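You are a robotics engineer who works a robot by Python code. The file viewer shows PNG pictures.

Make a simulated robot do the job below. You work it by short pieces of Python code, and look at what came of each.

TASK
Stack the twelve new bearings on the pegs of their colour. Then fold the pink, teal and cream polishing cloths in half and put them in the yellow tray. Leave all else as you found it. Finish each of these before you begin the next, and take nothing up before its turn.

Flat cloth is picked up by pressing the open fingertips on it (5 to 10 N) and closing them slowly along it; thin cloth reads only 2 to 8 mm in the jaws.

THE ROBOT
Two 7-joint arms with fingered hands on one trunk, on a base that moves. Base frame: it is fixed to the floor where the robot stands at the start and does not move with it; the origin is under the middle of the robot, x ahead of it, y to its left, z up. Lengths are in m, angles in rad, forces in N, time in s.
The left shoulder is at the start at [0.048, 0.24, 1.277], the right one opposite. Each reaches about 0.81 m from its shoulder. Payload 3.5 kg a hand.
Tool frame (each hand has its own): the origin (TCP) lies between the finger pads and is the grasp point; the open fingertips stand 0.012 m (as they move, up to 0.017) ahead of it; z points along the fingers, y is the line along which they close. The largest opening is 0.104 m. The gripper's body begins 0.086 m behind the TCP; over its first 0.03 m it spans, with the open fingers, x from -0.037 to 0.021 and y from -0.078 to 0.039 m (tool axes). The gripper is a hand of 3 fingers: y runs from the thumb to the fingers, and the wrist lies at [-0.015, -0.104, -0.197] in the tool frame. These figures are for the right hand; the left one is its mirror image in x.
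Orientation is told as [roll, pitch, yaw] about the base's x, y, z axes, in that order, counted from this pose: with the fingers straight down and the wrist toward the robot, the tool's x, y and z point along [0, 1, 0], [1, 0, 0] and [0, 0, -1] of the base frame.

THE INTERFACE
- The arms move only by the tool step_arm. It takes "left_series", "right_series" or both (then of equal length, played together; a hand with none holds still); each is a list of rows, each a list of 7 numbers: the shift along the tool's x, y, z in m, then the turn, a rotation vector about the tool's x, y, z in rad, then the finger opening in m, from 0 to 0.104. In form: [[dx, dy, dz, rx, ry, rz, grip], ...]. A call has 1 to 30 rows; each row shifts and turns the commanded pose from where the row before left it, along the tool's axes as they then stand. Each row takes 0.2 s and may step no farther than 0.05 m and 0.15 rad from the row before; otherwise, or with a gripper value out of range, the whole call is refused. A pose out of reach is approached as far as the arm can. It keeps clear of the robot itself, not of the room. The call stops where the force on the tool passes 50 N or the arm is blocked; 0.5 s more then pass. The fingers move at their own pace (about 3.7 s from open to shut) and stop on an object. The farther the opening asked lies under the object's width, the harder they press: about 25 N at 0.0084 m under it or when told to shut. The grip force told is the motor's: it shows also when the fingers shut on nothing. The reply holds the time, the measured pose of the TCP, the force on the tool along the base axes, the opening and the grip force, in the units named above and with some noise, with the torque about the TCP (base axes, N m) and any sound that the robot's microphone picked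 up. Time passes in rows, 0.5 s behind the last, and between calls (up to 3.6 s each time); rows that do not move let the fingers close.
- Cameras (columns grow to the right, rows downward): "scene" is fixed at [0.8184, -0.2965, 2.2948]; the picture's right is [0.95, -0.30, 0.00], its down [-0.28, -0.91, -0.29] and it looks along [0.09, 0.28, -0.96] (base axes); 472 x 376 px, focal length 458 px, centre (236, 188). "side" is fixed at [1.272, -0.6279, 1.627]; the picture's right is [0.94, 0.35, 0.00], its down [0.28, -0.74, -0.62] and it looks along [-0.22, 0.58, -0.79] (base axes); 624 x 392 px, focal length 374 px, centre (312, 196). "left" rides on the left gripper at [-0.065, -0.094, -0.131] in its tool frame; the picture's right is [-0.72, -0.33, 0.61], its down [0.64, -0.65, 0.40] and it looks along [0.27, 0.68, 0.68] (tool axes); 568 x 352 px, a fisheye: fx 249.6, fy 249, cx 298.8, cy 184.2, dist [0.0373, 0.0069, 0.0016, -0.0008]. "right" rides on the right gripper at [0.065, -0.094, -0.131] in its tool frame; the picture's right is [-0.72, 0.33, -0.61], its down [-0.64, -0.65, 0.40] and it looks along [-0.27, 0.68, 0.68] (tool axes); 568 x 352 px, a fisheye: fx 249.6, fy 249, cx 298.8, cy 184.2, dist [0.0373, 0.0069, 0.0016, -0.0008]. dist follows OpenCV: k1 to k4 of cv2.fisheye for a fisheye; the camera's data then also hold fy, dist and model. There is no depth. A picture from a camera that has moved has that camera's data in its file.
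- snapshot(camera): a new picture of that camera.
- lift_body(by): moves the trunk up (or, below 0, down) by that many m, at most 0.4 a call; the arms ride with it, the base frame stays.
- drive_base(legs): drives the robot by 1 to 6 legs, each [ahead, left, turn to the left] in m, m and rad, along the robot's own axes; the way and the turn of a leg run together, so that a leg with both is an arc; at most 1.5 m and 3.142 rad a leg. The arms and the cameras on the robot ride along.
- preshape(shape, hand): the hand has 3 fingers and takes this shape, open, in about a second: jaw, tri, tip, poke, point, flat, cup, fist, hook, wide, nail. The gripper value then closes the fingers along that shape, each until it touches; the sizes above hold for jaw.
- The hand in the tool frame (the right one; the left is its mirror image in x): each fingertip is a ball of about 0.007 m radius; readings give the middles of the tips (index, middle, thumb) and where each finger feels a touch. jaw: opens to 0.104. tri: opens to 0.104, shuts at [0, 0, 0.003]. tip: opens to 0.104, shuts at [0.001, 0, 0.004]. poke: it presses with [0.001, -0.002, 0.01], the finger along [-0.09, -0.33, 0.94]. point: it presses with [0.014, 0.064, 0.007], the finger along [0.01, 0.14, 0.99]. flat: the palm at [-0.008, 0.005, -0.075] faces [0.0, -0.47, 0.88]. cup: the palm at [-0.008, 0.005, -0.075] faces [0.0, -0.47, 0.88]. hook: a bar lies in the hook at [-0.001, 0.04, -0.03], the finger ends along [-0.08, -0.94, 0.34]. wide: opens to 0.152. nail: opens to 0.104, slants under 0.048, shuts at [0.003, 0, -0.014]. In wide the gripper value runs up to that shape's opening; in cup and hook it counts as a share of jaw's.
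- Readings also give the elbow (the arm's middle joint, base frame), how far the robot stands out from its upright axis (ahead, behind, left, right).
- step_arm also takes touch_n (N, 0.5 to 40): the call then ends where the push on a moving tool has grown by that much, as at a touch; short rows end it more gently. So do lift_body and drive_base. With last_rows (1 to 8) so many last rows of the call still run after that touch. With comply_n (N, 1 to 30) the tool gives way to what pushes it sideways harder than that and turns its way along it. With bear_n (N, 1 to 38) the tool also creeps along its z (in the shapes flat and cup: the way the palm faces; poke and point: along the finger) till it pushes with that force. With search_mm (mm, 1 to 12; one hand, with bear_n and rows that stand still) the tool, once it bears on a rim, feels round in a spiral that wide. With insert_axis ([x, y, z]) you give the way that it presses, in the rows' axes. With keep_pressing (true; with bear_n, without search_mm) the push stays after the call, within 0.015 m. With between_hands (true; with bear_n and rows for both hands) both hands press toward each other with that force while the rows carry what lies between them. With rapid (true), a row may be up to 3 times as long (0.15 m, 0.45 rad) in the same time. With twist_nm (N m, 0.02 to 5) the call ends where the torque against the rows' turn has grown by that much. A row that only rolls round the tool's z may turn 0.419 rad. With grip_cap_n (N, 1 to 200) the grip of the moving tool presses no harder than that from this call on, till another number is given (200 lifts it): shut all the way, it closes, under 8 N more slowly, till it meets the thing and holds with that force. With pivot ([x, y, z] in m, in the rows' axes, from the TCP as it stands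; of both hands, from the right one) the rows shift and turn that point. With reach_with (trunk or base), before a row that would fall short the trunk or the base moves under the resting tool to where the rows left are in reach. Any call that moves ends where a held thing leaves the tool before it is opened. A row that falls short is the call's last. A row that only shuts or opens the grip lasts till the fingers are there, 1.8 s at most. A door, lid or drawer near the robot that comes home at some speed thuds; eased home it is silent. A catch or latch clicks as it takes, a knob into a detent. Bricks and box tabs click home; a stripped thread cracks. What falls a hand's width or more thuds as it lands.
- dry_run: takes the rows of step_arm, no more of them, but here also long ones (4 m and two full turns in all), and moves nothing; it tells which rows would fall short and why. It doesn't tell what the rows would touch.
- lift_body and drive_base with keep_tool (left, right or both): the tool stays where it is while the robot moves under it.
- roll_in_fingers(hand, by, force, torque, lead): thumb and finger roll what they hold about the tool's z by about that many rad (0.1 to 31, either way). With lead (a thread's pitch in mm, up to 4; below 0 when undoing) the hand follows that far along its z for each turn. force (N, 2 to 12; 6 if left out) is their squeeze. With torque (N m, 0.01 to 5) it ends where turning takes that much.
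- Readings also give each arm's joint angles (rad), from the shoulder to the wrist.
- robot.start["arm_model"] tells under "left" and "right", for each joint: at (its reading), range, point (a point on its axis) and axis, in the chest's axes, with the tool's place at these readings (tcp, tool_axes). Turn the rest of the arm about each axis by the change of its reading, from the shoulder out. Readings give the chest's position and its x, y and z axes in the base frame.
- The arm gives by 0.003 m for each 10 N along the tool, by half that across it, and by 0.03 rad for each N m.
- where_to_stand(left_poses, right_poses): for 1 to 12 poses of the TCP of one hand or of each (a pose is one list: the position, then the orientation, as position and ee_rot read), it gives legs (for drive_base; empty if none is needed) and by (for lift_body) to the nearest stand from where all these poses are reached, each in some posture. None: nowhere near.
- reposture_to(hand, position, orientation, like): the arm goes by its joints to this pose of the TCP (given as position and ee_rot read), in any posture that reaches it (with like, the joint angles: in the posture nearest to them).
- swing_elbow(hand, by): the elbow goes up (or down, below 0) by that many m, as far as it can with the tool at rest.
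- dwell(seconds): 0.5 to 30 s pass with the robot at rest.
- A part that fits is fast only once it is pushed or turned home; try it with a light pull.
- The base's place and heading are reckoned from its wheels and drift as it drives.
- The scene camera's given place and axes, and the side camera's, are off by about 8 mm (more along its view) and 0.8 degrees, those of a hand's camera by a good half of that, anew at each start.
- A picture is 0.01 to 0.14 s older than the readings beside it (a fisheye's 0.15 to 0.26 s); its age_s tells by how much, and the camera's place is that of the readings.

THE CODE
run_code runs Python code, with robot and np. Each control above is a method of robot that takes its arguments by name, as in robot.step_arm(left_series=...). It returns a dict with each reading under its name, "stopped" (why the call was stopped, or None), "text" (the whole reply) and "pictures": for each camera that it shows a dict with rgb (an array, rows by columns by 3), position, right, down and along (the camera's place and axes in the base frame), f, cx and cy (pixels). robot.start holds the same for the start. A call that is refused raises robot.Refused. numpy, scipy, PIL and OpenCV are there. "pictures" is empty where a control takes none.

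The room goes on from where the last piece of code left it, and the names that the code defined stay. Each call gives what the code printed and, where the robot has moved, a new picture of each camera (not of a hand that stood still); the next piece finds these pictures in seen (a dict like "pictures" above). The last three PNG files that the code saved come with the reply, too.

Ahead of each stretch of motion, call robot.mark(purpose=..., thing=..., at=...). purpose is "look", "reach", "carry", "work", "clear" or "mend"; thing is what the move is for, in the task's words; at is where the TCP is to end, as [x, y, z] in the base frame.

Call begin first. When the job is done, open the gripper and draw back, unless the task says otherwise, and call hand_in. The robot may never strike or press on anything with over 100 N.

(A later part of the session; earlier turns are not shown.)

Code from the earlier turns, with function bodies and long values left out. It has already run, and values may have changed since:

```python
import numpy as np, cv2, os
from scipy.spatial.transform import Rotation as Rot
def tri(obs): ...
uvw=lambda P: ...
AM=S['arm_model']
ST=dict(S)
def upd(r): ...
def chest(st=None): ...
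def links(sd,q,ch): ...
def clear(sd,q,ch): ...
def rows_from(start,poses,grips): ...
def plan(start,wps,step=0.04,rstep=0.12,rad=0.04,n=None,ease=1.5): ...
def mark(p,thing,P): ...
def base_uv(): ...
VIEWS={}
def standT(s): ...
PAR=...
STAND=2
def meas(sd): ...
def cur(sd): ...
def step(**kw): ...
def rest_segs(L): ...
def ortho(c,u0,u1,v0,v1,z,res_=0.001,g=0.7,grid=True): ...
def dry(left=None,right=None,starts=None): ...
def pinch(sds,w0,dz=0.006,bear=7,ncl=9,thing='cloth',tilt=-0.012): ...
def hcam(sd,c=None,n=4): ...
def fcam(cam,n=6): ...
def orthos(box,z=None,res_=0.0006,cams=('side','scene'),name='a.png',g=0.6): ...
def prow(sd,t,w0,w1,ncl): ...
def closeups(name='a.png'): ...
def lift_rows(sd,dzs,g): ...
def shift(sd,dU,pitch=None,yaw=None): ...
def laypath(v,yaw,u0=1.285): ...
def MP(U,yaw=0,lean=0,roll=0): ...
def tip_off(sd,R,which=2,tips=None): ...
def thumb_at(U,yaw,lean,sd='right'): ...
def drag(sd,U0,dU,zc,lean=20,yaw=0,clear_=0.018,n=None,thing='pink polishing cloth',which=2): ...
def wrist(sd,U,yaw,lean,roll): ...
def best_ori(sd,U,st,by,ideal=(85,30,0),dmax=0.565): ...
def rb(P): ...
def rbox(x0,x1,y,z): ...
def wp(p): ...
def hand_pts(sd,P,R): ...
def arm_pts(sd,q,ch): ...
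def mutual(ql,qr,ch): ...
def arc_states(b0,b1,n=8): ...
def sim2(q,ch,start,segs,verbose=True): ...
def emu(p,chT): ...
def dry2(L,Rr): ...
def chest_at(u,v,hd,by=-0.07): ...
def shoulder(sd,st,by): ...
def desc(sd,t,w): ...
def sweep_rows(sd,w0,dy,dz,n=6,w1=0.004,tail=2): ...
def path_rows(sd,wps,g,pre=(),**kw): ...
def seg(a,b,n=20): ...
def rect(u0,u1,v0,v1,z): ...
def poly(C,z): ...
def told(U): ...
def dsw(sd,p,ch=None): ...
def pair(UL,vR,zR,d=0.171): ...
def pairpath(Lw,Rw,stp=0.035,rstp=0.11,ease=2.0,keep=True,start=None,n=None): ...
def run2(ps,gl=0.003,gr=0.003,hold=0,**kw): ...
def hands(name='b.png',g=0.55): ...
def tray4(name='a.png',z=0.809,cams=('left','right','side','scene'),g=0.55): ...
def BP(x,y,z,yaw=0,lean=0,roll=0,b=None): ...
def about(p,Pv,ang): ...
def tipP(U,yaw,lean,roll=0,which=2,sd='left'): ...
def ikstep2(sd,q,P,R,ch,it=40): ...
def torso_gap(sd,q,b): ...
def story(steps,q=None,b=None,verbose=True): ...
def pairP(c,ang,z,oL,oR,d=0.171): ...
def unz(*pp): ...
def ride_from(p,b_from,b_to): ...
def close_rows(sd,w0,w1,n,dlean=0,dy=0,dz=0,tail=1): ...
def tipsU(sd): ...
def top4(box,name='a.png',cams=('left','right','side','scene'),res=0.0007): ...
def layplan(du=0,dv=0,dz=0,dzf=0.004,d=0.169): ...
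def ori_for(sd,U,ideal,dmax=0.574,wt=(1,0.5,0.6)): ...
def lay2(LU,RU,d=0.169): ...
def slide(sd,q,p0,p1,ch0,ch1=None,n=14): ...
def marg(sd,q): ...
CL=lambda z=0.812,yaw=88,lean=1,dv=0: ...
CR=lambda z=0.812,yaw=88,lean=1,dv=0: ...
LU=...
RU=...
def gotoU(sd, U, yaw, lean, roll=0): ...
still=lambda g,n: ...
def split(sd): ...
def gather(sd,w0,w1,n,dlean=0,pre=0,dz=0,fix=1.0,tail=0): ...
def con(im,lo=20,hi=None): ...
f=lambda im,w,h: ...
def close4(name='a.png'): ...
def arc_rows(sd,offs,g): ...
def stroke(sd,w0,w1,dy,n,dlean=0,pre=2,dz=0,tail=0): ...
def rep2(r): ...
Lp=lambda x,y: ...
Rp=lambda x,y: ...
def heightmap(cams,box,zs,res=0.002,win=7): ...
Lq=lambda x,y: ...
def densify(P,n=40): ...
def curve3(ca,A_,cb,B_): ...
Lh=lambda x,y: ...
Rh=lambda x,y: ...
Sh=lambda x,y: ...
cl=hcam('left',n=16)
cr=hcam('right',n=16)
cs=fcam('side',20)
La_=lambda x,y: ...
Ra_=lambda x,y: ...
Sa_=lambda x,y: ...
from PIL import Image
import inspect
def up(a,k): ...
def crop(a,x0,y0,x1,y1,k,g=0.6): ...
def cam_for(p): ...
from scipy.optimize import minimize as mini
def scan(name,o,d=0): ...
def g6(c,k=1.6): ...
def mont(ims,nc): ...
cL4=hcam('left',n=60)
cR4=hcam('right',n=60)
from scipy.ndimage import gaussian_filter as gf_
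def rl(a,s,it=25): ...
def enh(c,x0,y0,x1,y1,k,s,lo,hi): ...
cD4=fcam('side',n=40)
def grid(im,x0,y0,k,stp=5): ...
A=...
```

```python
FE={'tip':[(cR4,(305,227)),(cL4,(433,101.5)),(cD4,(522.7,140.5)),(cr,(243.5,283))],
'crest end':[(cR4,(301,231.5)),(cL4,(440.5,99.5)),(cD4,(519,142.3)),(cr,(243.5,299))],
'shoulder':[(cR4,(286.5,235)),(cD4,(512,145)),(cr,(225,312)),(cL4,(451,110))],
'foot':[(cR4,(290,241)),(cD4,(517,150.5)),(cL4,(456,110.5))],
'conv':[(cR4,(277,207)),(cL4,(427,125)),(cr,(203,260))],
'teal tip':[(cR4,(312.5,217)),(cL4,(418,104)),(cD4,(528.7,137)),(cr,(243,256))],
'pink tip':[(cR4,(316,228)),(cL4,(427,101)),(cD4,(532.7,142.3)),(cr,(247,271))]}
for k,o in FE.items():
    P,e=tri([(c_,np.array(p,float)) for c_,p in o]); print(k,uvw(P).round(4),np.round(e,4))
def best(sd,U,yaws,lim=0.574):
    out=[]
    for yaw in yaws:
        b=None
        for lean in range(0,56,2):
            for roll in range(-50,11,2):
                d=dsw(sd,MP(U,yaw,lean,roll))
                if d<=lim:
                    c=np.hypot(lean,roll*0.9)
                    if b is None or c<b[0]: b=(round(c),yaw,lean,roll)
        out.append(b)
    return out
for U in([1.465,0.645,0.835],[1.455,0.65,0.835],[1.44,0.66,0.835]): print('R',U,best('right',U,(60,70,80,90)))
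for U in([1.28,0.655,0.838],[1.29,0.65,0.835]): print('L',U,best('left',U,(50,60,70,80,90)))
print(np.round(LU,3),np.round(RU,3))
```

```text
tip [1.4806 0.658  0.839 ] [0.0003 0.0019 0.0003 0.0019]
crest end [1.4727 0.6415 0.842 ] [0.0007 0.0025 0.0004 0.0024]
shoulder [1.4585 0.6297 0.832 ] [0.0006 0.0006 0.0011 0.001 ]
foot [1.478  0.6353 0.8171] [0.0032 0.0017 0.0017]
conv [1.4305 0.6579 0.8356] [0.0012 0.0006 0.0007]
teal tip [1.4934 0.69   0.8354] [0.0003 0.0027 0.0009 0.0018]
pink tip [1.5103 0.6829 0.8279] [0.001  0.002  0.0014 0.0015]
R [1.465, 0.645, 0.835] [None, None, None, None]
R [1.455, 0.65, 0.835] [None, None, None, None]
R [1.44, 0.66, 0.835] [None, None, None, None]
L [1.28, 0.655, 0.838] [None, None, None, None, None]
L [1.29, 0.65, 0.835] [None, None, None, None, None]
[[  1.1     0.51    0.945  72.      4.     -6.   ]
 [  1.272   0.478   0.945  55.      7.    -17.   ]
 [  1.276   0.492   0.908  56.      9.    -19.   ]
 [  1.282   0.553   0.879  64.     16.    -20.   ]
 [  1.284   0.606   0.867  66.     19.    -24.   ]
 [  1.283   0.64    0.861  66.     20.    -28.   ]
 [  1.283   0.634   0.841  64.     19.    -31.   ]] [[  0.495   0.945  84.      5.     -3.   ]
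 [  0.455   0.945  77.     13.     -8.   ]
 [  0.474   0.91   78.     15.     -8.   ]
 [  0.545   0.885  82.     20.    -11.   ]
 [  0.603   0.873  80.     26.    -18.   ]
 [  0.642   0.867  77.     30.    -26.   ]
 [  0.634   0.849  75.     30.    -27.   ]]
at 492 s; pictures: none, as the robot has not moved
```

```python
def tcp_from_cam(c,sd):
    cn=cL4 if sd=='left' else cR4; P0,R0=meas(sd); Rm,tm=standT(PAR['s_%d'%STAND]); Pw=Rm@P0+tm; Rw=Rm@R0
    A=np.array([cn[k] for k in('right','down','along')]).T; B=np.array([c[k] for k in('right','down','along')]).T; dR=B@A.T
    P=np.array(c['position'])+dR@(Pw-np.array(cn['position'])); R=Rm.T@dR@Rw
    s=mini(lambda x:Rot.from_matrix(MP([1.2,0.5,1],*x)[1].T@R).magnitude()**2,[70,10,-10],method='Nelder-Mead')
    return uvw(P).round(3),s.x.round(0)
print('cl',tcp_from_cam(cl,'left'),'cr',tcp_from_cam(cr,'right'))
def tryp(sd,U,o):
    p=MP(U,*o); ps=plan(cur(sd),[p],0.04,0.12)
    t=robot.dry_run(**{sd+'_series':rows_from(cur(sd),ps,[0.04]*len(ps))})['text']
    print(sd,U,o,'dsw %.3f'%dsw(sd,p),[l for l in t.split('\n') if 'fingertips' not in l])
tryp('left',[1.283,0.634,0.841],(64,19,-31))
tryp('left',[1.28,0.655,0.838],(64,19,-31))
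tryp('left',[1.28,0.655,0.838],(64,22,-38))
tryp('left',[1.28,0.675,0.84],(64,22,-38))
tryp('right',[1.45,0.634,0.849],(75,30,-27))
tryp('right',[1.46,0.645,0.834],(75,30,-27))
tryp('right',[1.46,0.645,0.834],(75,30,-35))
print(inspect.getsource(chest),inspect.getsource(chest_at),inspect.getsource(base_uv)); print(base_uv(), {k:v for k,v in ST.items() if 'chest' in k or 'base' in k or 'stands' in k})
```

```text
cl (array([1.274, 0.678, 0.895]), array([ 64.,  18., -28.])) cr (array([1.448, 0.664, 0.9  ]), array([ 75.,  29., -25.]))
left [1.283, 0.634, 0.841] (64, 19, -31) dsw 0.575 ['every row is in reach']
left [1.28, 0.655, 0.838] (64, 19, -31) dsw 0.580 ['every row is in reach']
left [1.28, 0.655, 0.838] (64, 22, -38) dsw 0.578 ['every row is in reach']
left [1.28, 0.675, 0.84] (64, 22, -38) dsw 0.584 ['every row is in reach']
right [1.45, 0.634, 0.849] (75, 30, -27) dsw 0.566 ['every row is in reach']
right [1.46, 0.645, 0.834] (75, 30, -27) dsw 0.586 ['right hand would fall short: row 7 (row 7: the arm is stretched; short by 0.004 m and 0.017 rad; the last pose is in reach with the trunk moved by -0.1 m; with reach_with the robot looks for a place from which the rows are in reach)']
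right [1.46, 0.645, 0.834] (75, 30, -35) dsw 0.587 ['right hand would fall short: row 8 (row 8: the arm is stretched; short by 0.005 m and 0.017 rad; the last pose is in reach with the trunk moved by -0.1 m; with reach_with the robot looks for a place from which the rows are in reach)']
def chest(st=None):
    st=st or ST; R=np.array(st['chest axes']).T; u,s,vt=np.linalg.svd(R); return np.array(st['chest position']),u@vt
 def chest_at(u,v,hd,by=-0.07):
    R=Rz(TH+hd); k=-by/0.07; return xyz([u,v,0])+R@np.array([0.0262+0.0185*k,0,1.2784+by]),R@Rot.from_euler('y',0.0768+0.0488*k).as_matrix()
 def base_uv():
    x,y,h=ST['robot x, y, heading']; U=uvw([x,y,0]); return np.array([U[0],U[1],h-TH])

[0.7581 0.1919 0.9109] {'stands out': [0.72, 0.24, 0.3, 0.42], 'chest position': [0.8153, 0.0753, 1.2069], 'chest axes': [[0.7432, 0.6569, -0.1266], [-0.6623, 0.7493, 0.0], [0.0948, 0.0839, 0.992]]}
at 492 s; pictures: scene, side
```

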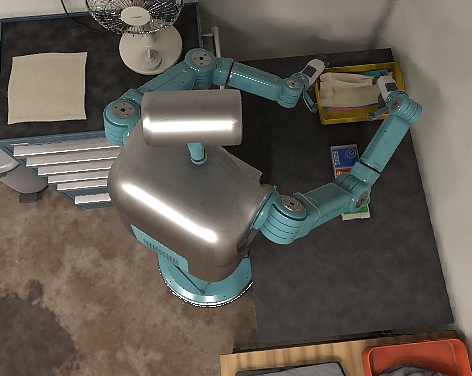

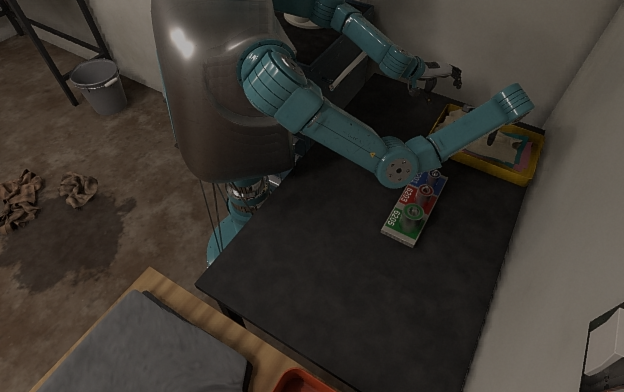

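```python
def tips_at(sd,p,w):
    m=1 if sd=='right' else -1; h=w/2+0.007
    t0=np.array(ST[sd+'_fingertips']); 
    T=np.array([[m*0.006,h,0.008],[-m*0.011,h,0.008],[0,-h,0.007]])
    Rm,tm=standT(PAR['s_%d'%STAND]); return np.round([uvw(Rm@(p[0]+p[1]@t)+tm) for t in T],3)
print(ST['left_fingertips'],ST['right_fingertips'])
for o in((64,19,-31),(66,14,-34),(70,14,-36),(72,12,-38)):
    p=MP([1.28,0.652,0.842],*o); print('L',o,'%.3f'%dsw('left',p),tips_at('left',p,0.034).tolist())
for o in((75,30,-27),(75,26,-27),(72,26,-24),(70,28,-22),(78,26,-30)):
    p=MP([1.448,0.64,0.84],*o); print('R',o,'%.3f'%dsw('right',p),tips_at('right',p,0.042).tolist())
OL=(67,15,-34); OR=(75,28,-27)
Lw=[MP([1.25,0.648,0.905],62,18,-22),MP([1.268,0.647,0.878],*OL)]; Rw=[MP([1.42,0.60,0.91],80,22,-17),MP([1.438,0.628,0.876],*OR)]
story([('go',(Lw,Rw)),('go',([MP([1.28,0.652,0.840],*OL)],[MP([1.448,0.64,0.835],*OR)]))])
ps=pairpath(Lw+[MP([1.28,0.652,0.840],*OL)],Rw+[MP([1.448,0.64,0.835],*OR)],keep=False); print(dry2(ps['left'],ps['right']))
```

```text
[[-0.0064, 0.0476, 0.0036], [0.0104, 0.0478, 0.0045], [0.0003, -0.0472, 0.0027]] [[0.0054, 0.0469, 0.004], [-0.0117, 0.0474, 0.0043], [0.0001, -0.0477, 0.0032]]
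L (64, 19, -31) 0.577 [[1.299, 0.669, 0.846], [1.287, 0.678, 0.838], [1.274, 0.632, 0.829]]
L (66, 14, -34) 0.577 [[1.298, 0.67, 0.845], [1.287, 0.678, 0.835], [1.275, 0.63, 0.831]]
L (70, 14, -36) 0.577 [[1.297, 0.671, 0.845], [1.285, 0.678, 0.835], [1.276, 0.63, 0.831]]
L (72, 12, -38) 0.577 [[1.297, 0.672, 0.844], [1.285, 0.678, 0.834], [1.277, 0.629, 0.832]]
R (75, 30, -27) 0.573 [[1.454, 0.669, 0.845], [1.468, 0.661, 0.852], [1.446, 0.619, 0.821]]
R (75, 26, -27) 0.574 [[1.454, 0.669, 0.843], [1.468, 0.662, 0.85], [1.445, 0.618, 0.822]]
R (72, 26, -24) 0.574 [[1.455, 0.669, 0.844], [1.469, 0.661, 0.85], [1.444, 0.618, 0.822]]
R (70, 28, -22) 0.574 [[1.456, 0.668, 0.845], [1.469, 0.66, 0.85], [1.443, 0.619, 0.821]]
R (78, 26, -30) 0.573 [[1.453, 0.669, 0.843], [1.467, 0.662, 0.851], [1.447, 0.617, 0.822]]
go cab/fan/wall/mutual/torso [0.024 0.047 0.099 0.056 0.09 ] err 0.0001 
   L [1.26 0.65 0.88] elb [0.82 0.56 1.07] [ 1.21 -0.12 -1.46  0.84  0.07 -0.72  1.95] 
   R [1.43 0.63 0.88] elb [1.14 0.25 1.  ] [ 0.84  0.09 -0.1   0.94  0.07 -0.42 -0.37]
go cab/fan/wall/mutual/torso [0.022 0.062 0.089 0.051 0.058] err 0.0002 
   L [1.27 0.65 0.84] elb [0.85 0.51 1.07] [ 1.18 -0.31 -1.48  0.41 -0.01 -0.48  2.02] 
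   R [1.44 0.64 0.84] elb [1.15 0.28 1.03] [ 0.98  0.07 -0.15  0.52  0.12 -0.15 -0.4 ]
['every row is in reach']
at 492 s; pictures: scene, side
```

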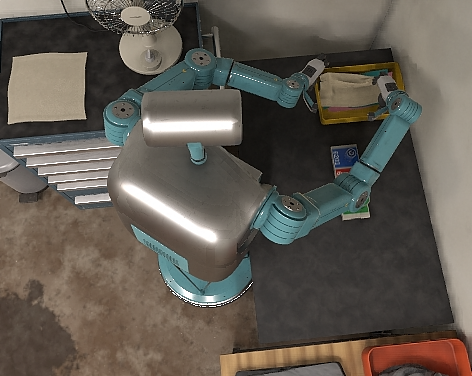

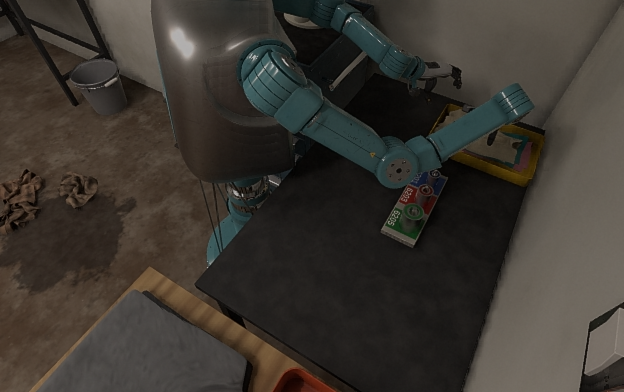

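```python
print(np.round(ST['left_joint angles'],2),[j['range'] for j in robot.start['arm_model']['left']['joints']] if 'joints' in robot.start['arm_model']['left'] else robot.start['arm_model']['left'].keys())
print(clear('left',np.array(ST['left_joint angles']),chest()))
for sw in(0.06,0.10):
    print('swing',sw)
    story([('swing',sw),('go',(Lw,Rw)),('go',([MP([1.28,0.652,0.840],*OL)],[MP([1.448,0.64,0.835],*OR)])),('go',([MP([1.292,0.56,0.96],66,10,-22)],[MP([1.46,0.555,0.96],80,16,-10)]))])
```

```text
[ 1.37 -0.03 -1.63  1.23  0.16 -1.21  1.6 ] dict_keys(['at', 'range', 'point', 'axis', 'slides', 'tcp', 'tool_axes'])
{'cab': 0.06, 'fan': 0.048, 'wall': 0.26, 'tab': 0.098}
swing 0.06
swing cab/fan/wall/mutual/torso [-0.038  0.148  0.107  0.126 -0.008] err 0.0000 
   L [1.2  0.64 0.92] elb [0.81 0.46 0.99] [ 0.72 -0.36 -0.58  1.22 -0.6  -1.03  0.77] 
   R [1.38 0.54 0.95] elb [1.21 0.2  1.03] [ 0.91  0.4  -0.14  1.25  0.85 -1.29 -0.61]
go cab/fan/wall/mutual/torso [-0.038  0.142  0.099  0.056 -0.007] err 0.0002 
   L [1.26 0.65 0.88] elb [0.83 0.47 1.01] [ 0.82 -0.4  -0.39  0.84 -0.45 -0.62  1.14] 
   R [1.43 0.63 0.88] elb [1.14 0.25 1.  ] [ 0.84  0.09 -0.1   0.94  0.07 -0.42 -0.37]
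go cab/fan/wall/mutual/torso [-0.027  0.13   0.089  0.055  0.013] err 0.0121 
   L [1.26 0.66 0.84] elb [0.85 0.49 1.05] [ 1.   -0.4  -0.52  0.41 -0.61 -0.41  1.55] 
   R [1.44 0.64 0.84] elb [1.15 0.28 1.03] [ 0.98  0.07 -0.15  0.52  0.12 -0.15 -0.4 ]
go cab/fan/wall/mutual/torso [-0.008  0.13   0.072  0.059  0.028] err 0.0156 
   L [1.28 0.57 0.96] elb [0.87 0.5  1.09] [ 1.2  -0.4  -1.04  0.83  0.01 -1.18  1.48] 
   R [1.45 0.56 0.96] elb [1.23 0.2  1.05] [ 1.01  0.45 -0.27  1.08  0.82 -1.01 -0.56]
swing 0.1
swing cab/fan/wall/mutual/torso [-0.038  0.148  0.107  0.126 -0.008] err 0.0000 
   L [1.2  0.64 0.92] elb [0.81 0.46 0.99] [ 0.72 -0.36 -0.58  1.22 -0.6  -1.03  0.77] 
   R [1.38 0.54 0.95] elb [1.21 0.2  1.03] [ 0.91  0.4  -0.14  1.25  0.85 -1.29 -0.61]
go cab/fan/wall/mutual/torso [-0.038  0.142  0.099  0.056 -0.007] err 0.0002 
   L [1.26 0.65 0.88] elb [0.83 0.47 1.01] [ 0.82 -0.4  -0.39  0.84 -0.45 -0.62  1.14] 
   R [1.43 0.63 0.88] elb [1.14 0.25 1.  ] [ 0.84  0.09 -0.1   0.94  0.07 -0.42 -0.37]
go cab/fan/wall/mutual/torso [-0.027  0.13   0.089  0.055  0.013] err 0.0121 
   L [1.26 0.66 0.84] elb [0.85 0.49 1.05] [ 1.   -0.4  -0.52  0.41 -0.61 -0.41  1.55] 
   R [1.44 0.64 0.84] elb [1.15 0.28 1.03] [ 0.98  0.07 -0.15  0.52  0.12 -0.15 -0.4 ]
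go cab/fan/wall/mutual/torso [-0.008  0.13   0.072  0.059  0.028] err 0.0156 
   L [1.28 0.57 0.96] elb [0.87 0.5  1.09] [ 1.2  -0.4  -1.04  0.83  0.01 -1.18  1.48] 
   R [1.45 0.56 0.96] elb [1.23 0.2  1.05] [ 1.01  0.45 -0.27  1.08  0.82 -1.01 -0.56]
at 492 s; pictures: none, as the robot has not moved
```

```python
print(AM['left']['range'])
for sw in(1.14,1.16,1.18):
    print('swing',sw)
    story([('swing',sw),('go',(Lw,Rw)),('go',([MP([1.28,0.652,0.840],*OL)],[MP([1.448,0.64,0.835],*OR)])),('go',([MP([1.292,0.56,0.96],66,10,-22)],[MP([1.46,0.555,0.96],80,16,-10)]))])
```

```text
[[-1.15192, 2.96706], [-0.40143, 2.56563], [-2.56563, 2.56563], [0.03491, 2.51327], [-2.86234, 2.86234], [-2.00713, 2.00713], [-3.00197, 3.00197]]
swing 1.14
swing cab/fan/wall/mutual/torso [0.091 0.047 0.107 0.126 0.125] err 0.0000 
   L [1.2  0.64 0.92] elb [0.82 0.6  1.14] [ 1.49 -0.05 -1.82  1.23  0.29 -1.18  1.74] 
   R [1.38 0.54 0.95] elb [1.21 0.2  1.03] [ 0.91  0.4  -0.14  1.25  0.85 -1.29 -0.61]
go cab/fan/wall/mutual/torso [0.043 0.048 0.099 0.056 0.096] err 0.0001 
   L [1.26 0.65 0.88] elb [0.82 0.57 1.09] [ 1.29 -0.12 -1.66  0.84  0.16 -0.71  2.09] 
   R [1.43 0.63 0.88] elb [1.14 0.25 1.  ] [ 0.84  0.09 -0.1   0.94  0.07 -0.42 -0.37]
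go cab/fan/wall/mutual/torso [0.032 0.064 0.089 0.051 0.062] err 0.0002 
   L [1.27 0.65 0.84] elb [0.85 0.51 1.08] [ 1.22 -0.31 -1.67  0.41  0.11 -0.47  2.11] 
   R [1.44 0.64 0.84] elb [1.15 0.28 1.03] [ 0.98  0.07 -0.15  0.52  0.12 -0.15 -0.4 ]
go cab/fan/wall/mutual/torso [0.034 0.098 0.072 0.053 0.067] err 0.0002 
   L [1.28 0.56 0.96] elb [0.87 0.52 1.14] [ 1.47 -0.35 -1.56  0.83  0.51 -1.11  1.77] 
   R [1.45 0.56 0.96] elb [1.23 0.2  1.05] [ 1.01  0.45 -0.27  1.08  0.82 -1.01 -0.56]
swing 1.16
swing cab/fan/wall/mutual/torso [0.109 0.048 0.107 0.126 0.125] err 0.0000 
   L [1.2  0.64 0.92] elb [0.83 0.59 1.16] [ 1.58 -0.07 -1.95  1.23  0.39 -1.15  1.84] 
   R [1.38 0.54 0.95] elb [1.21 0.2  1.03] [ 0.91  0.4  -0.14  1.25  0.85 -1.29 -0.61]
go cab/fan/wall/mutual/torso [0.055 0.048 0.099 0.056 0.096] err 0.0001 
   L [1.26 0.65 0.88] elb [0.83 0.57 1.1 ] [ 1.35 -0.13 -1.79  0.84  0.22 -0.7   2.19] 
   R [1.43 0.63 0.88] elb [1.14 0.25 1.  ] [ 0.84  0.09 -0.1   0.94  0.07 -0.42 -0.37]
go cab/fan/wall/mutual/torso [0.036 0.07  0.089 0.051 0.063] err 0.0002 
   L [1.27 0.65 0.84] elb [0.85 0.51 1.08] [ 1.25 -0.32 -1.81  0.41  0.2  -0.47  2.18] 
   R [1.44 0.64 0.84] elb [1.15 0.28 1.03] [ 0.98  0.07 -0.15  0.52  0.12 -0.15 -0.4 ]
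go cab/fan/wall/mutual/torso [0.04  0.101 0.072 0.053 0.069] err 0.0002 
   L [1.28 0.56 0.96] elb [0.88 0.52 1.16] [ 1.54 -0.35 -1.69  0.83  0.62 -1.07  1.83] 
   R [1.45 0.56 0.96] elb [1.23 0.2  1.05] [ 1.01  0.45 -0.27  1.08  0.82 -1.01 -0.56]
swing 1.18
swing cab/fan/wall/mutual/torso [0.125 0.053 0.107 0.126 0.123] err 0.0000 
   L [1.2  0.64 0.92] elb [0.83 0.59 1.18] [ 1.65 -0.11 -2.06  1.23  0.46 -1.11  1.93] 
   R [1.38 0.54 0.95] elb [1.21 0.2  1.03] [ 0.91  0.4  -0.14  1.25  0.85 -1.29 -0.61]
go cab/fan/wall/mutual/torso [0.065 0.052 0.099 0.056 0.096] err 0.0001 
   L [1.26 0.65 0.88] elb [0.83 0.57 1.11] [ 1.4  -0.14 -1.91  0.84  0.28 -0.69  2.28] 
   R [1.43 0.63 0.88] elb [1.14 0.25 1.  ] [ 0.84  0.09 -0.1   0.94  0.07 -0.42 -0.37]
go cab/fan/wall/mutual/torso [0.04  0.077 0.089 0.051 0.064] err 0.0002 
   L [1.27 0.65 0.84] elb [0.86 0.51 1.08] [ 1.27 -0.32 -1.93  0.41  0.27 -0.46  2.24] 
   R [1.44 0.64 0.84] elb [1.15 0.28 1.03] [ 0.98  0.07 -0.15  0.52  0.12 -0.15 -0.4 ]
go cab/fan/wall/mutual/torso [0.045 0.105 0.072 0.053 0.071] err 0.0002 
   L [1.28 0.56 0.96] elb [0.88 0.52 1.17] [ 1.59 -0.36 -1.79  0.83  0.72 -1.04  1.89] 
   R [1.45 0.56 0.96] elb [1.23 0.2  1.05] [ 1.01  0.45 -0.27  1.08  0.82 -1.01 -0.56]
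at 492 s; pictures: none, as the robot has not moved
```

```python
mark('mend','cream polishing cloth',Lw[-1][0])
r=upd(robot.swing_elbow(hand='left',by=0.06)); print(r['stopped'],uvw(np.array(r['left_elbow'])).round(3),np.round(r['left_joint angles'],2))
q_,w_=story([('go',(Lw,Rw))])
if w_>0.04:
    ps=pairpath(Lw,Rw,stp=0.025,rstp=0.09,keep=False); n=len(ps['left']); print(n)
    r=run2(ps,gl=list(np.linspace(0.08,0.034,n+1)[1:]),gr=list(np.linspace(0.08,0.042,n+1)[1:]),hold=1); rep2(r)
    print(clear('left',np.array(ST['left_joint angles']),chest()))
    hl=hcam('left',n=12); hr=hcam('right',n=12)
    mont([g6(hl,2),g6(hr,2)],1).save('/tmp/z1.png')
```

```text
None [0.831 0.59  1.161] [ 1.59 -0.08 -1.97  1.22  0.4  -1.14  1.86]
go cab/fan/wall/mutual/torso [0.057 0.049 0.099 0.056 0.096] err 0.0001 
   L [1.26 0.65 0.88] elb [0.83 0.57 1.1 ] [ 1.36 -0.13 -1.81  0.84  0.23 -0.7   2.21] 
   R [1.43 0.63 0.88] elb [1.14 0.25 1.  ] [ 0.84  0.09 -0.1   0.94  0.07 -0.42 -0.37]
9
t 495.1 stopped: None {'text': "clock: 495.1\nleft_position: [1.3562, 0.4037, 0.8781]\nleft_ee_rot: [-0.593, -0.257, 0.988]\nleft_force: [0.0, -1.1, -0.7]\nleft_wrist_torque: [0.15, -0.03, 0.11]\nleft_grip_width: 0.0334\nleft_gripper_force: 0.0\nleft_shape: wide\nleft_fingertips: [[-0.0059, 0.0236, 0.0045], [0.0111, 0.0239, 0.004], [-0.0001, -0.0248, 0.0027]]\nleft_joint angles: [1.25, -0.101, -1.541, 0.86, 0.117, -0.73, 2.005]\nleft_elbow: [0.911, 0.402, 1.076]\nright_position: [1.5196, 0.3538, 0.8761]\nright_ee_rot: [-0.475, -0.487, 1.122]\nright_force: [1.0, -1.5, 1.2]\nright_wrist_torque: [-0.07, 0.22, 0.18]\nright_grip_width: 0.0403\nright_gripper_force: 0.1\nright_shape: jaw\nright_fingertips: [[0.0061, 0.0268, 0.004], [-0.0112, 0.028, 0.0037], [0.0003, -0.0272, 0.0031]]\nright_joint angles: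 [0.846, 0.106, -0.157, 0.935, 0.044, -0.429, -0.297]\nright_elbow: [1.172, 0.033, 0.997]\nleft joints allow a turn about the tool's z of: [1.222, -0.698]\nright joints allow a turn about the tool's z of: [0.349, -0.873]\ntrunk travel left (down, up): [-0.3, 0.454]\nrobot x, y, heading: [0.7805, 0.0485, 0.725]\nstands out: [0.8, 0.24, 0.3, 0.32]\nchest position: [0.8153, 0.0754, 1.2066]\nchest axes: [[0.7432, 0.6569, -0.1269], [-0.6623, 0.7493, 0.0], [0.0951, 0.0841, 0.9919]]", 'clock': 495.1, 'left_position': [1.3562, 0.4037, 0.8781], 'left_ee_rot': [-0.593, -0.257, 0.988], 'left_force': [0.0, -1.1, -0.7], 'left_wrist_torque': [0.15, -0.03, 0.11], 'left_grip_width': 0.0334, 'left_gripper_force': 0.0, 'left_shape': 'wide', 'left_fingertips': [[-0.0059, 0.0236, 0.0045], [0.0111, 0.0239, 0.004], [-0.0001, -0.0248, 0.0027]], 'left_joint angles': [1.25, -0.101, -1.541, 0.86, 0.117, -0.73, 2.005], 'left_elbow': [0.911, 0.402, 1.076], 'right_position': [1.5196, 0.3538, 0.8761], 'right_ee_rot': [-0.475, -0.487, 1.122], 'right_force': [1.0, -1.5, 1.2], 'right_wrist_torque': [-0.07, 0.22, 0.18], 'right_grip_width': 0.0403, 'right_gripper_force': 0.1, 'right_shape': 'jaw', 'right_fingertips': [[0.0061, 0.0268, 0.004], [-0.0112, 0.028, 0.0037], [0.0003, -0.0272, 0.0031]], 'right_joint angles': [0.846, 0.106, -0.157, 0.935, 0.044, -0.429, -0.297], 'right_elbow': [1.172, 0.033, 0.997], 'trunk travel left (down, up)': [-0.3, 0.454], 'robot x, y, heading': [0.7805, 0.0485, 0.725], 'stands out': [0.8, 0.24, 0.3, 0.32], 'chest position': [0.8153, 0.0754, 1.2066], 'chest axes': [[0.7432, 0.6569, -0.1269], [-0.6623, 0.7493, 0.0], [0.0951, 0.0841, 0.9919]], 'pictures': {}}
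  left uvz [1.2582 0.6474 0.8781] rpy [-34.  -14.7  67.3] F [0.0, -1.1, -0.7] w 0.0334 gf 0.0 elb [0.82 0.56 1.08] q [ 1.25 -0.1  -1.54  0.86  0.12 -0.73  2.  ]
  right uvz [1.428  0.6286 0.8761] rpy [-27.2 -27.9  74.9] F [1.0, -1.5, 1.2] w 0.0403 gf 0.1 elb [1.15 0.25 1.  ] q [ 0.85  0.11 -0.16  0.94  0.04 -0.43 -0.3 ]
t 495.1 None
  left [1.2582 0.6474 0.8781] F [0.0, -1.1, -0.7] w 0.0334 gf 0.0 elb [0.82 0.56 1.08] tips [[1.284, 0.666, 0.884], [1.271, 0.674, 0.875], [1.26, 0.625, 0.87]]
  right [1.428  0.6286 0.8761] F [1.0, -1.5, 1.2] w 0.0403 gf 0.1 elb [1.15 0.25 1.  ] tips [[1.441, 0.655, 0.883], [1.455, 0.648, 0.891], [1.433, 0.606, 0.861]]
{'cab': 0.031, 'fan': 0.057, 'wall': 0.24, 'tab': 0.047}
at 495 s; pictures: scene, right, left, side, z1.png
```

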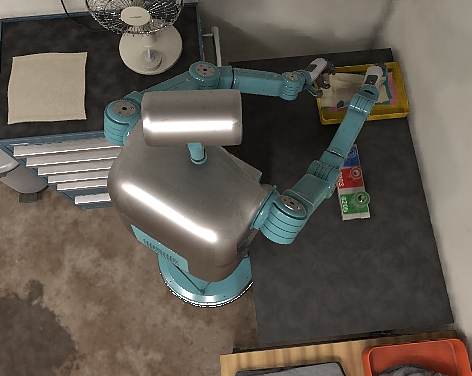

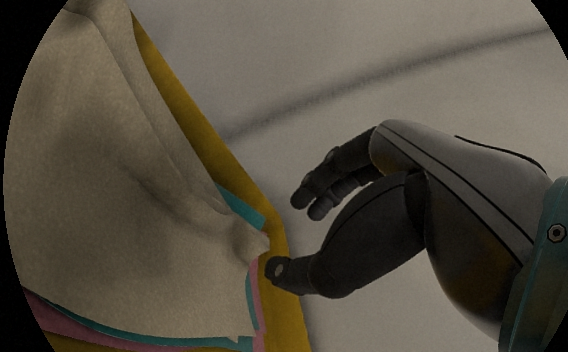

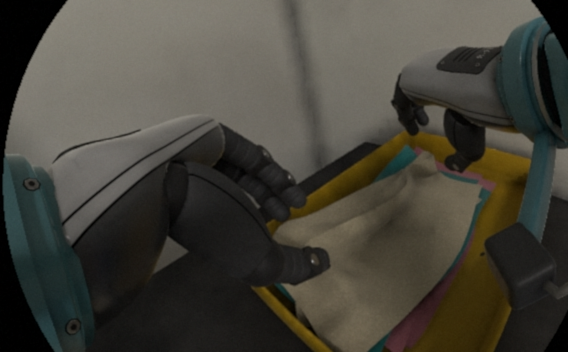

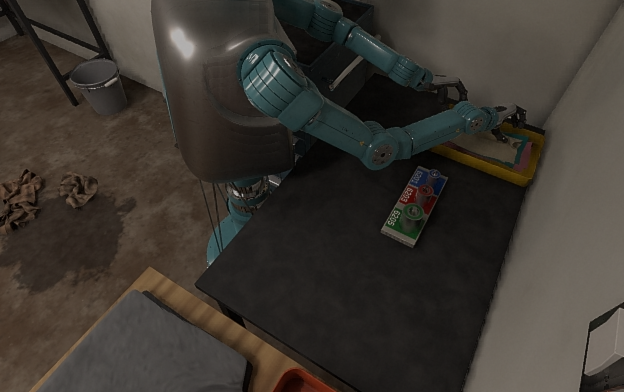

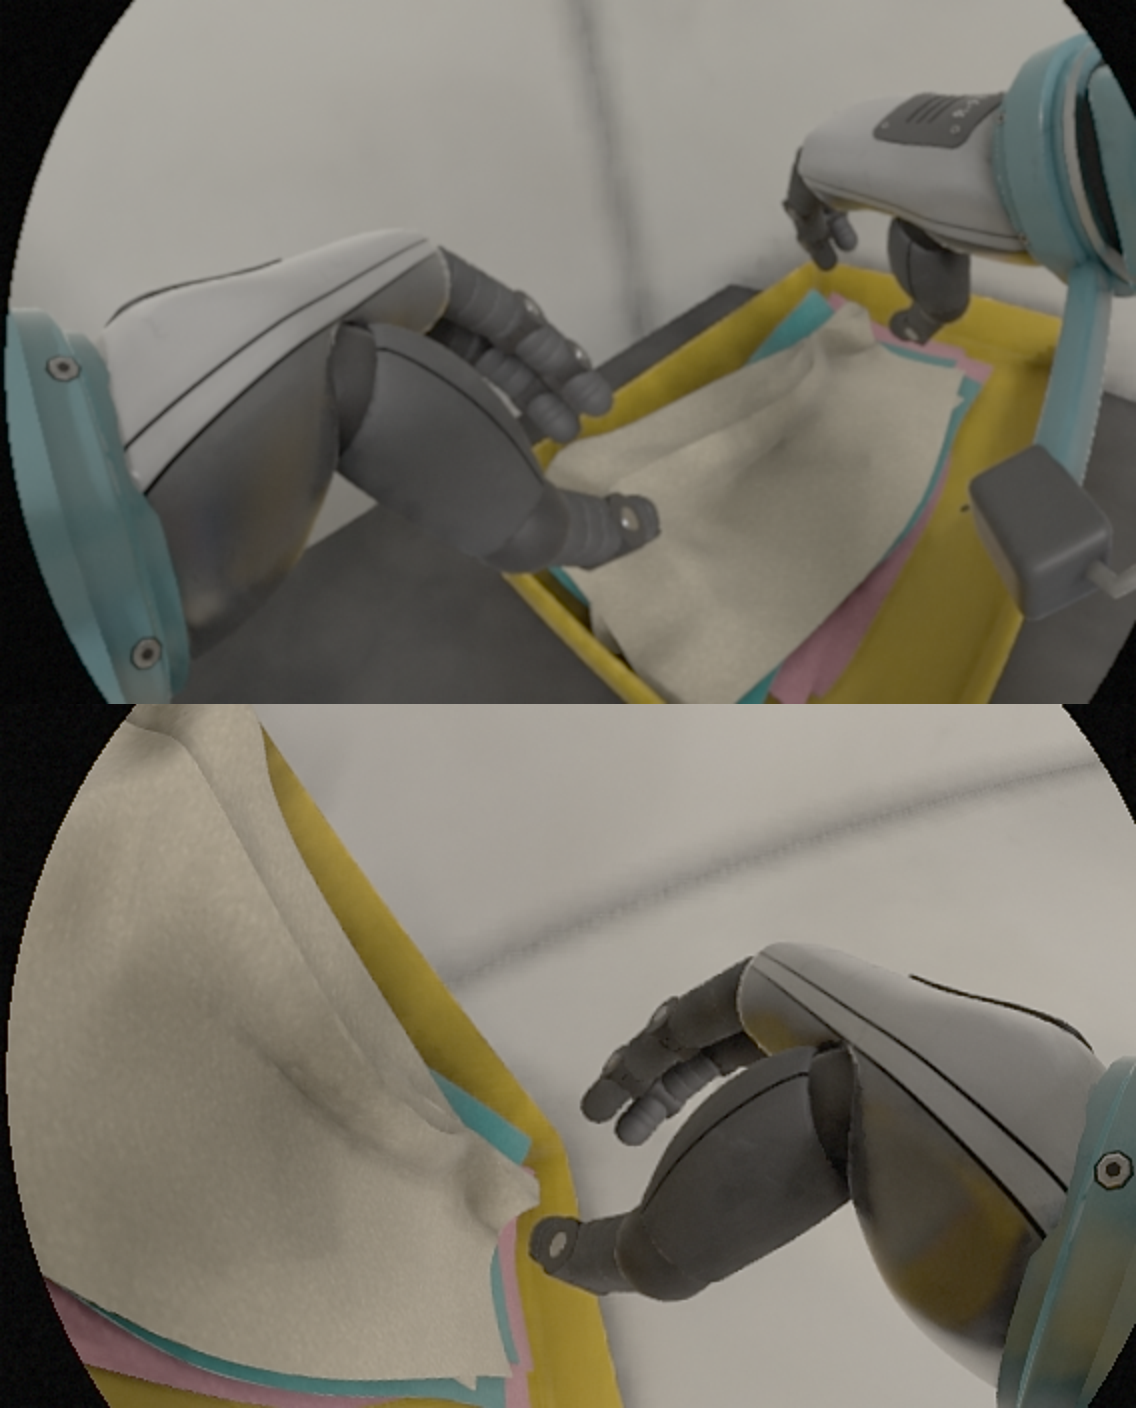

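```python
print('cams',uvw(hl['position']).round(3),uvw(hr['position']).round(3))
p=MP([1.448,0.64,0.832],*OR); H,rad=hand_pts('right',*p); print(uvw(H).round(3),rad)
p=MP([1.28,0.652,0.838],*OL); H,rad=hand_pts('left',*p); print(uvw(H).round(3),rad)
ims=[]
for c_ in(hl,hr,cL4,cR4):
    o=ortho(c_,1.225,1.515,0.55,0.735,0.84,res_=0.0004,g=0.6); ims.append(con(Image.fromarray(o)) if False else Image.fromarray(o))
mont(ims,4).save('/tmp/z1.png')
A=[grid(enh(hr,195,180,285,280,8,0.6,15,150),195,180,8),grid(enh(hl,370,130,460,230,8,1.0,15,140),370,130,8)]
mont(A,2).save('/tmp/z2.png')
```

```text
cams [1.204 0.539 0.988] [1.295 0.542 0.909]
[[1.293 0.551 0.865]
 [1.297 0.532 0.898]
 [1.319 0.489 0.944]
 [1.356 0.545 0.918]
 [1.391 0.604 0.9  ]
 [1.424 0.64  0.86 ]] [0.022 0.012 0.055 0.045 0.035 0.02 ]
[[1.202 0.542 0.954]
 [1.167 0.554 0.963]
 [1.103 0.571 0.961]
 [1.157 0.606 0.929]
 [1.209 0.647 0.905]
 [1.256 0.662 0.865]] [0.022 0.012 0.055 0.045 0.035 0.02 ]
at 495 s; pictures: z1.png, z2.png
```

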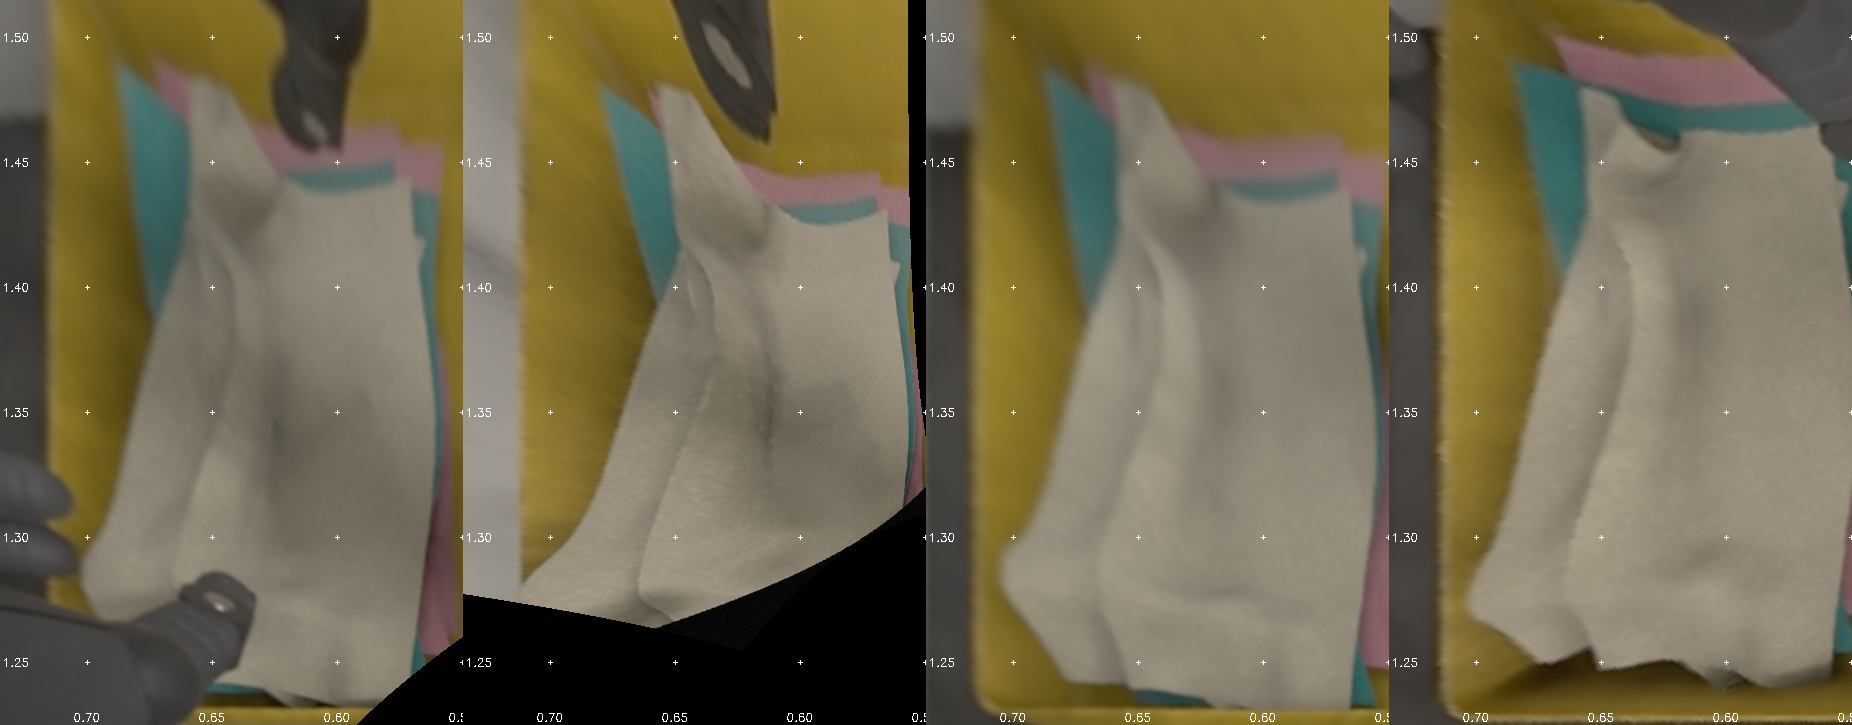

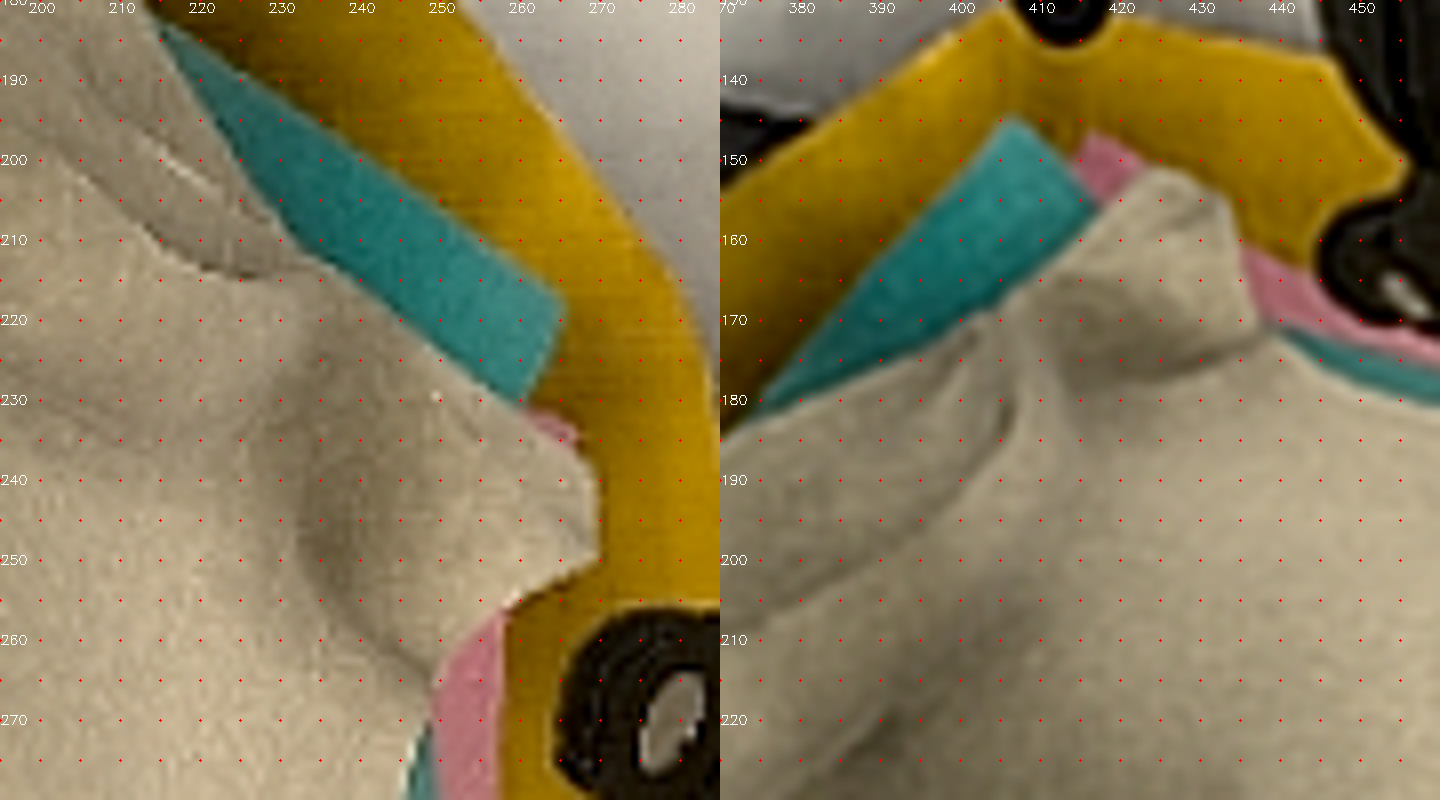

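```python
def midpose(sd,U,o):
    m=1 if sd=='right' else -1
    P,R=MP(U,*o); return P-R@np.array([-m*0.0013,0,0.0035]),R
def tips_at(sd,p,w):
    m=1 if sd=='right' else -1; h=w/2+0.007
    T=np.array([[m*0.006,h,0.004],[-m*0.011,h,0.004],[0,-h,0.003]])
    Rm,tm=standT(PAR['s_%d'%STAND]); return np.round([uvw(Rm@(p[0]+p[1]@t)+tm) for t in T],3)
OL=(69,12,-36); OR=(76,25,-28)
KL=[([1.283,0.653,0.838],0.034),([1.286,0.661,0.833],0.018),([1.287,0.665,0.831],0.002)]
KR=[([1.450,0.645,0.836],0.042),([1.452,0.650,0.833],0.024),([1.453,0.649,0.832],0.002)]
for sd,K,o in(('left',KL,OL),('right',KR,OR)):
    for U,w in K:
        p=midpose(sd,U,o); print(sd,w,'%.3f'%dsw(sd,p),tips_at(sd,p,w).tolist())
ps=pairpath([midpose('left',k[0],OL) for k in KL],[midpose('right',k[0],OR) for k in KR],stp=0.01,keep=False); print(dry2(ps['left'],ps['right']))
story([('go',([midpose('left',k[0],OL) for k in KL],[midpose('right',k[0],OR) for k in KR]))])
H,rad=hand_pts('right',*midpose('right',KR[2][0],OR)); print(uvw(H).round(3))
```

```text
left 0.034 0.579 [[1.297, 0.672, 0.847], [1.285, 0.679, 0.837], [1.275, 0.631, 0.834]]
left 0.018 0.587 [[1.297, 0.673, 0.84], [1.285, 0.68, 0.83], [1.281, 0.646, 0.831]]
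left 0.002 0.590 [[1.295, 0.669, 0.836], [1.283, 0.676, 0.827], [1.285, 0.657, 0.83]]
right 0.042 0.577 [[1.451, 0.673, 0.844], [1.464, 0.666, 0.852], [1.442, 0.621, 0.824]]
right 0.024 0.583 [[1.451, 0.67, 0.838], [1.464, 0.663, 0.845], [1.446, 0.634, 0.825]]
right 0.002 0.584 [[1.449, 0.659, 0.832], [1.463, 0.652, 0.839], [1.45, 0.642, 0.828]]
['left hand would fall short: row 7 (row 7: the arm is stretched; short by 0.007 m and 0.0 rad; the last pose is in reach with the trunk moved by -0.1 m; with reach_with the robot looks for a place from which the rows are in reach)']
go cab/fan/wall/mutual/torso [0.027 0.061 0.087 0.05  0.048] err 0.0141 
   L [1.26 0.68 0.83] elb [0.86 0.49 1.08] [ 1.22 -0.4  -1.79  0.11  0.34 -0.3   2.07] 
   R [1.44 0.65 0.83] elb [1.16 0.31 1.08] [ 1.16  0.05 -0.28  0.2   0.16 -0.05 -0.35]
[[1.296 0.56  0.872]
 [1.3   0.543 0.906]
 [1.322 0.503 0.954]
 [1.359 0.558 0.925]
 [1.393 0.616 0.904]
 [1.426 0.65  0.862]]
at 495 s; pictures: scene, side
```

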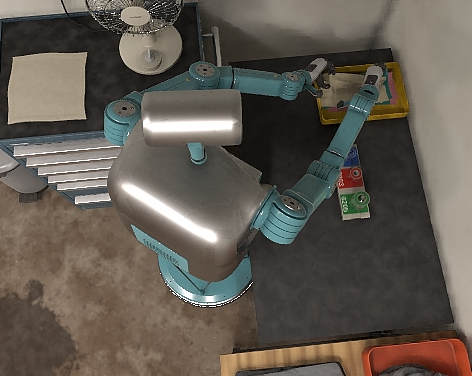

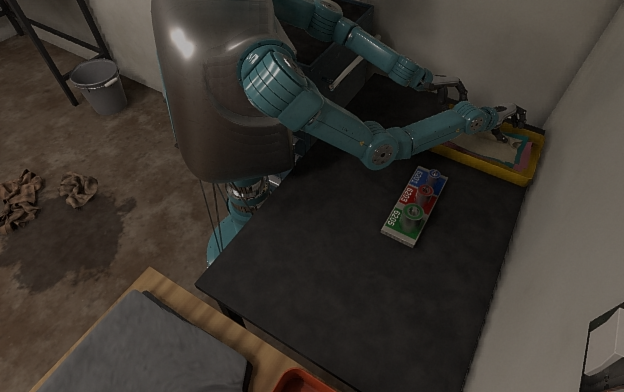

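```python
OL=(68,14,-36); OR=(76,26,-28)
KL=[([1.274,0.654,0.839],0.034),([1.276,0.661,0.834],0.018),([1.276,0.663,0.832],0.002)]
KR=[([1.448,0.645,0.836],0.042),([1.449,0.650,0.833],0.024),([1.450,0.649,0.832],0.002)]
for sd,K,o in(('left',KL,OL),('right',KR,OR)):
    for U,w in K:
        p=midpose(sd,U,o); print(sd,w,'%.4f'%dsw(sd,p),tips_at(sd,p,w).tolist())
ps=pairpath([midpose('left',k[0],OL) for k in KL],[midpose('right',k[0],OR) for k in KR],stp=0.01,keep=False); print(dry2(ps['left'],ps['right']))
story([('go',([midpose('left',k[0],OL) for k in KL],[midpose('right',k[0],OR) for k in KR]))])
```

```text
left 0.034 0.5708 [[1.288, 0.672, 0.849], [1.276, 0.68, 0.839], [1.266, 0.632, 0.834]]
left 0.018 0.5769 [[1.287, 0.672, 0.842], [1.275, 0.68, 0.832], [1.271, 0.646, 0.831]]
left 0.002 0.5784 [[1.284, 0.667, 0.838], [1.272, 0.674, 0.828], [1.274, 0.655, 0.831]]
right 0.042 0.5758 [[1.449, 0.673, 0.845], [1.462, 0.666, 0.852], [1.441, 0.621, 0.824]]
right 0.024 0.5812 [[1.448, 0.67, 0.838], [1.461, 0.663, 0.845], [1.444, 0.634, 0.825]]
right 0.002 0.5815 [[1.446, 0.659, 0.832], [1.46, 0.652, 0.839], [1.447, 0.642, 0.828]]
['every row is in reach']
go cab/fan/wall/mutual/torso [0.022 0.057 0.09  0.055 0.062] err 0.0002 
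   L [1.26 0.66 0.84] elb [0.85 0.51 1.07] [ 1.19 -0.29 -1.54  0.4   0.02 -0.43  2.1 ] 
   R [1.44 0.65 0.83] elb [1.16 0.3  1.05] [ 1.08  0.06 -0.2   0.35  0.07 -0.1  -0.33]
at 495 s; pictures: scene, side
```

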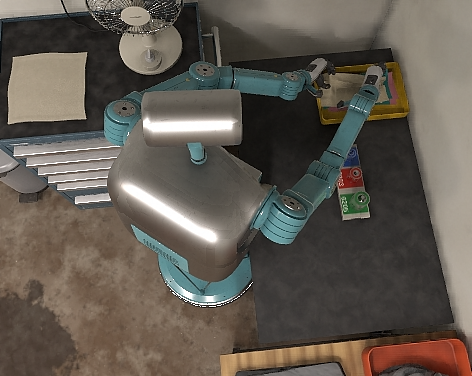

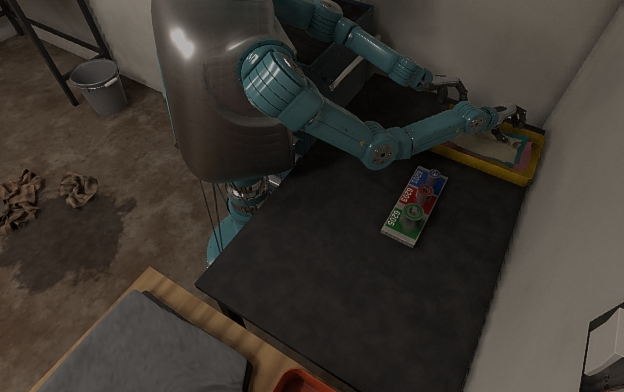

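```python
def rep2(r):
    print('t',r['clock'],r['stopped'])
    for sd in('left','right'): print(' ',sd,uvw(meas(sd)[0]).round(4),'F',r[sd+'_force'],'w',r[sd+'_grip_width'],'gf',r[sd+'_gripper_force'],'elb',uvw(np.array(r[sd+'_elbow'])).round(2),'tips',tipsU(sd))
    print('  ',clear('left',np.array(ST['left_joint angles']),chest()),[l for l in r['text'].split('\n') if 'touch' in l or 'sound' in l or 'short' in l])
def run3(ps,gl,gr,hold=0,**kw):
    a={}
    for sd,g in(('left',gl),('right',gr)):
        if sd not in ps: continue
        p=ps[sd]+[ps[sd][-1]]*hold; gs=[g]*len(p) if np.isscalar(g) else list(g)+[g[-1]]*(len(p)-len(g))
        a[sd+'_series']=rows_from(cur(sd),p,[float(x) for x in gs])
    r=step(**a,**kw); rep2(r); return r
def views(name='/tmp/z1.png',k=2):
    global hl,hr
    hl=hcam('left',n=10); hr=hcam('right',n=10); mont([g6(hl,k),g6(hr,k)],1).save(name)
Lw=[midpose('left',KL[0][0],OL)]; Rw=[midpose('right',KR[0][0],OR)]
ps=pairpath(Lw,Rw,stp=0.012,keep=False)
mark('mend','cream polishing cloth',Lw[0][0])
r=run3(ps,0.034,0.042); views()
```

```text
t 496.7 None
  left [1.2633 0.6535 0.8425] F [0.4, -1.6, -0.2] w 0.0338 gf 0.1 elb [0.83 0.53 1.06] tips [[1.288, 0.672, 0.849], [1.277, 0.68, 0.839], [1.266, 0.631, 0.834]]
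  right [1.4352 0.6454 0.8381] F [1.2, -2.0, 1.5] w 0.0418 gf 0.1 elb [1.16 0.28 1.03] tips [[1.448, 0.673, 0.844], [1.462, 0.666, 0.852], [1.441, 0.62, 0.823]]
   {'cab': 0.018, 'fan': 0.083, 'wall': 0.234, 'tab': 0.008} []
at 497 s; pictures: scene, right, left, side, z1.png
```

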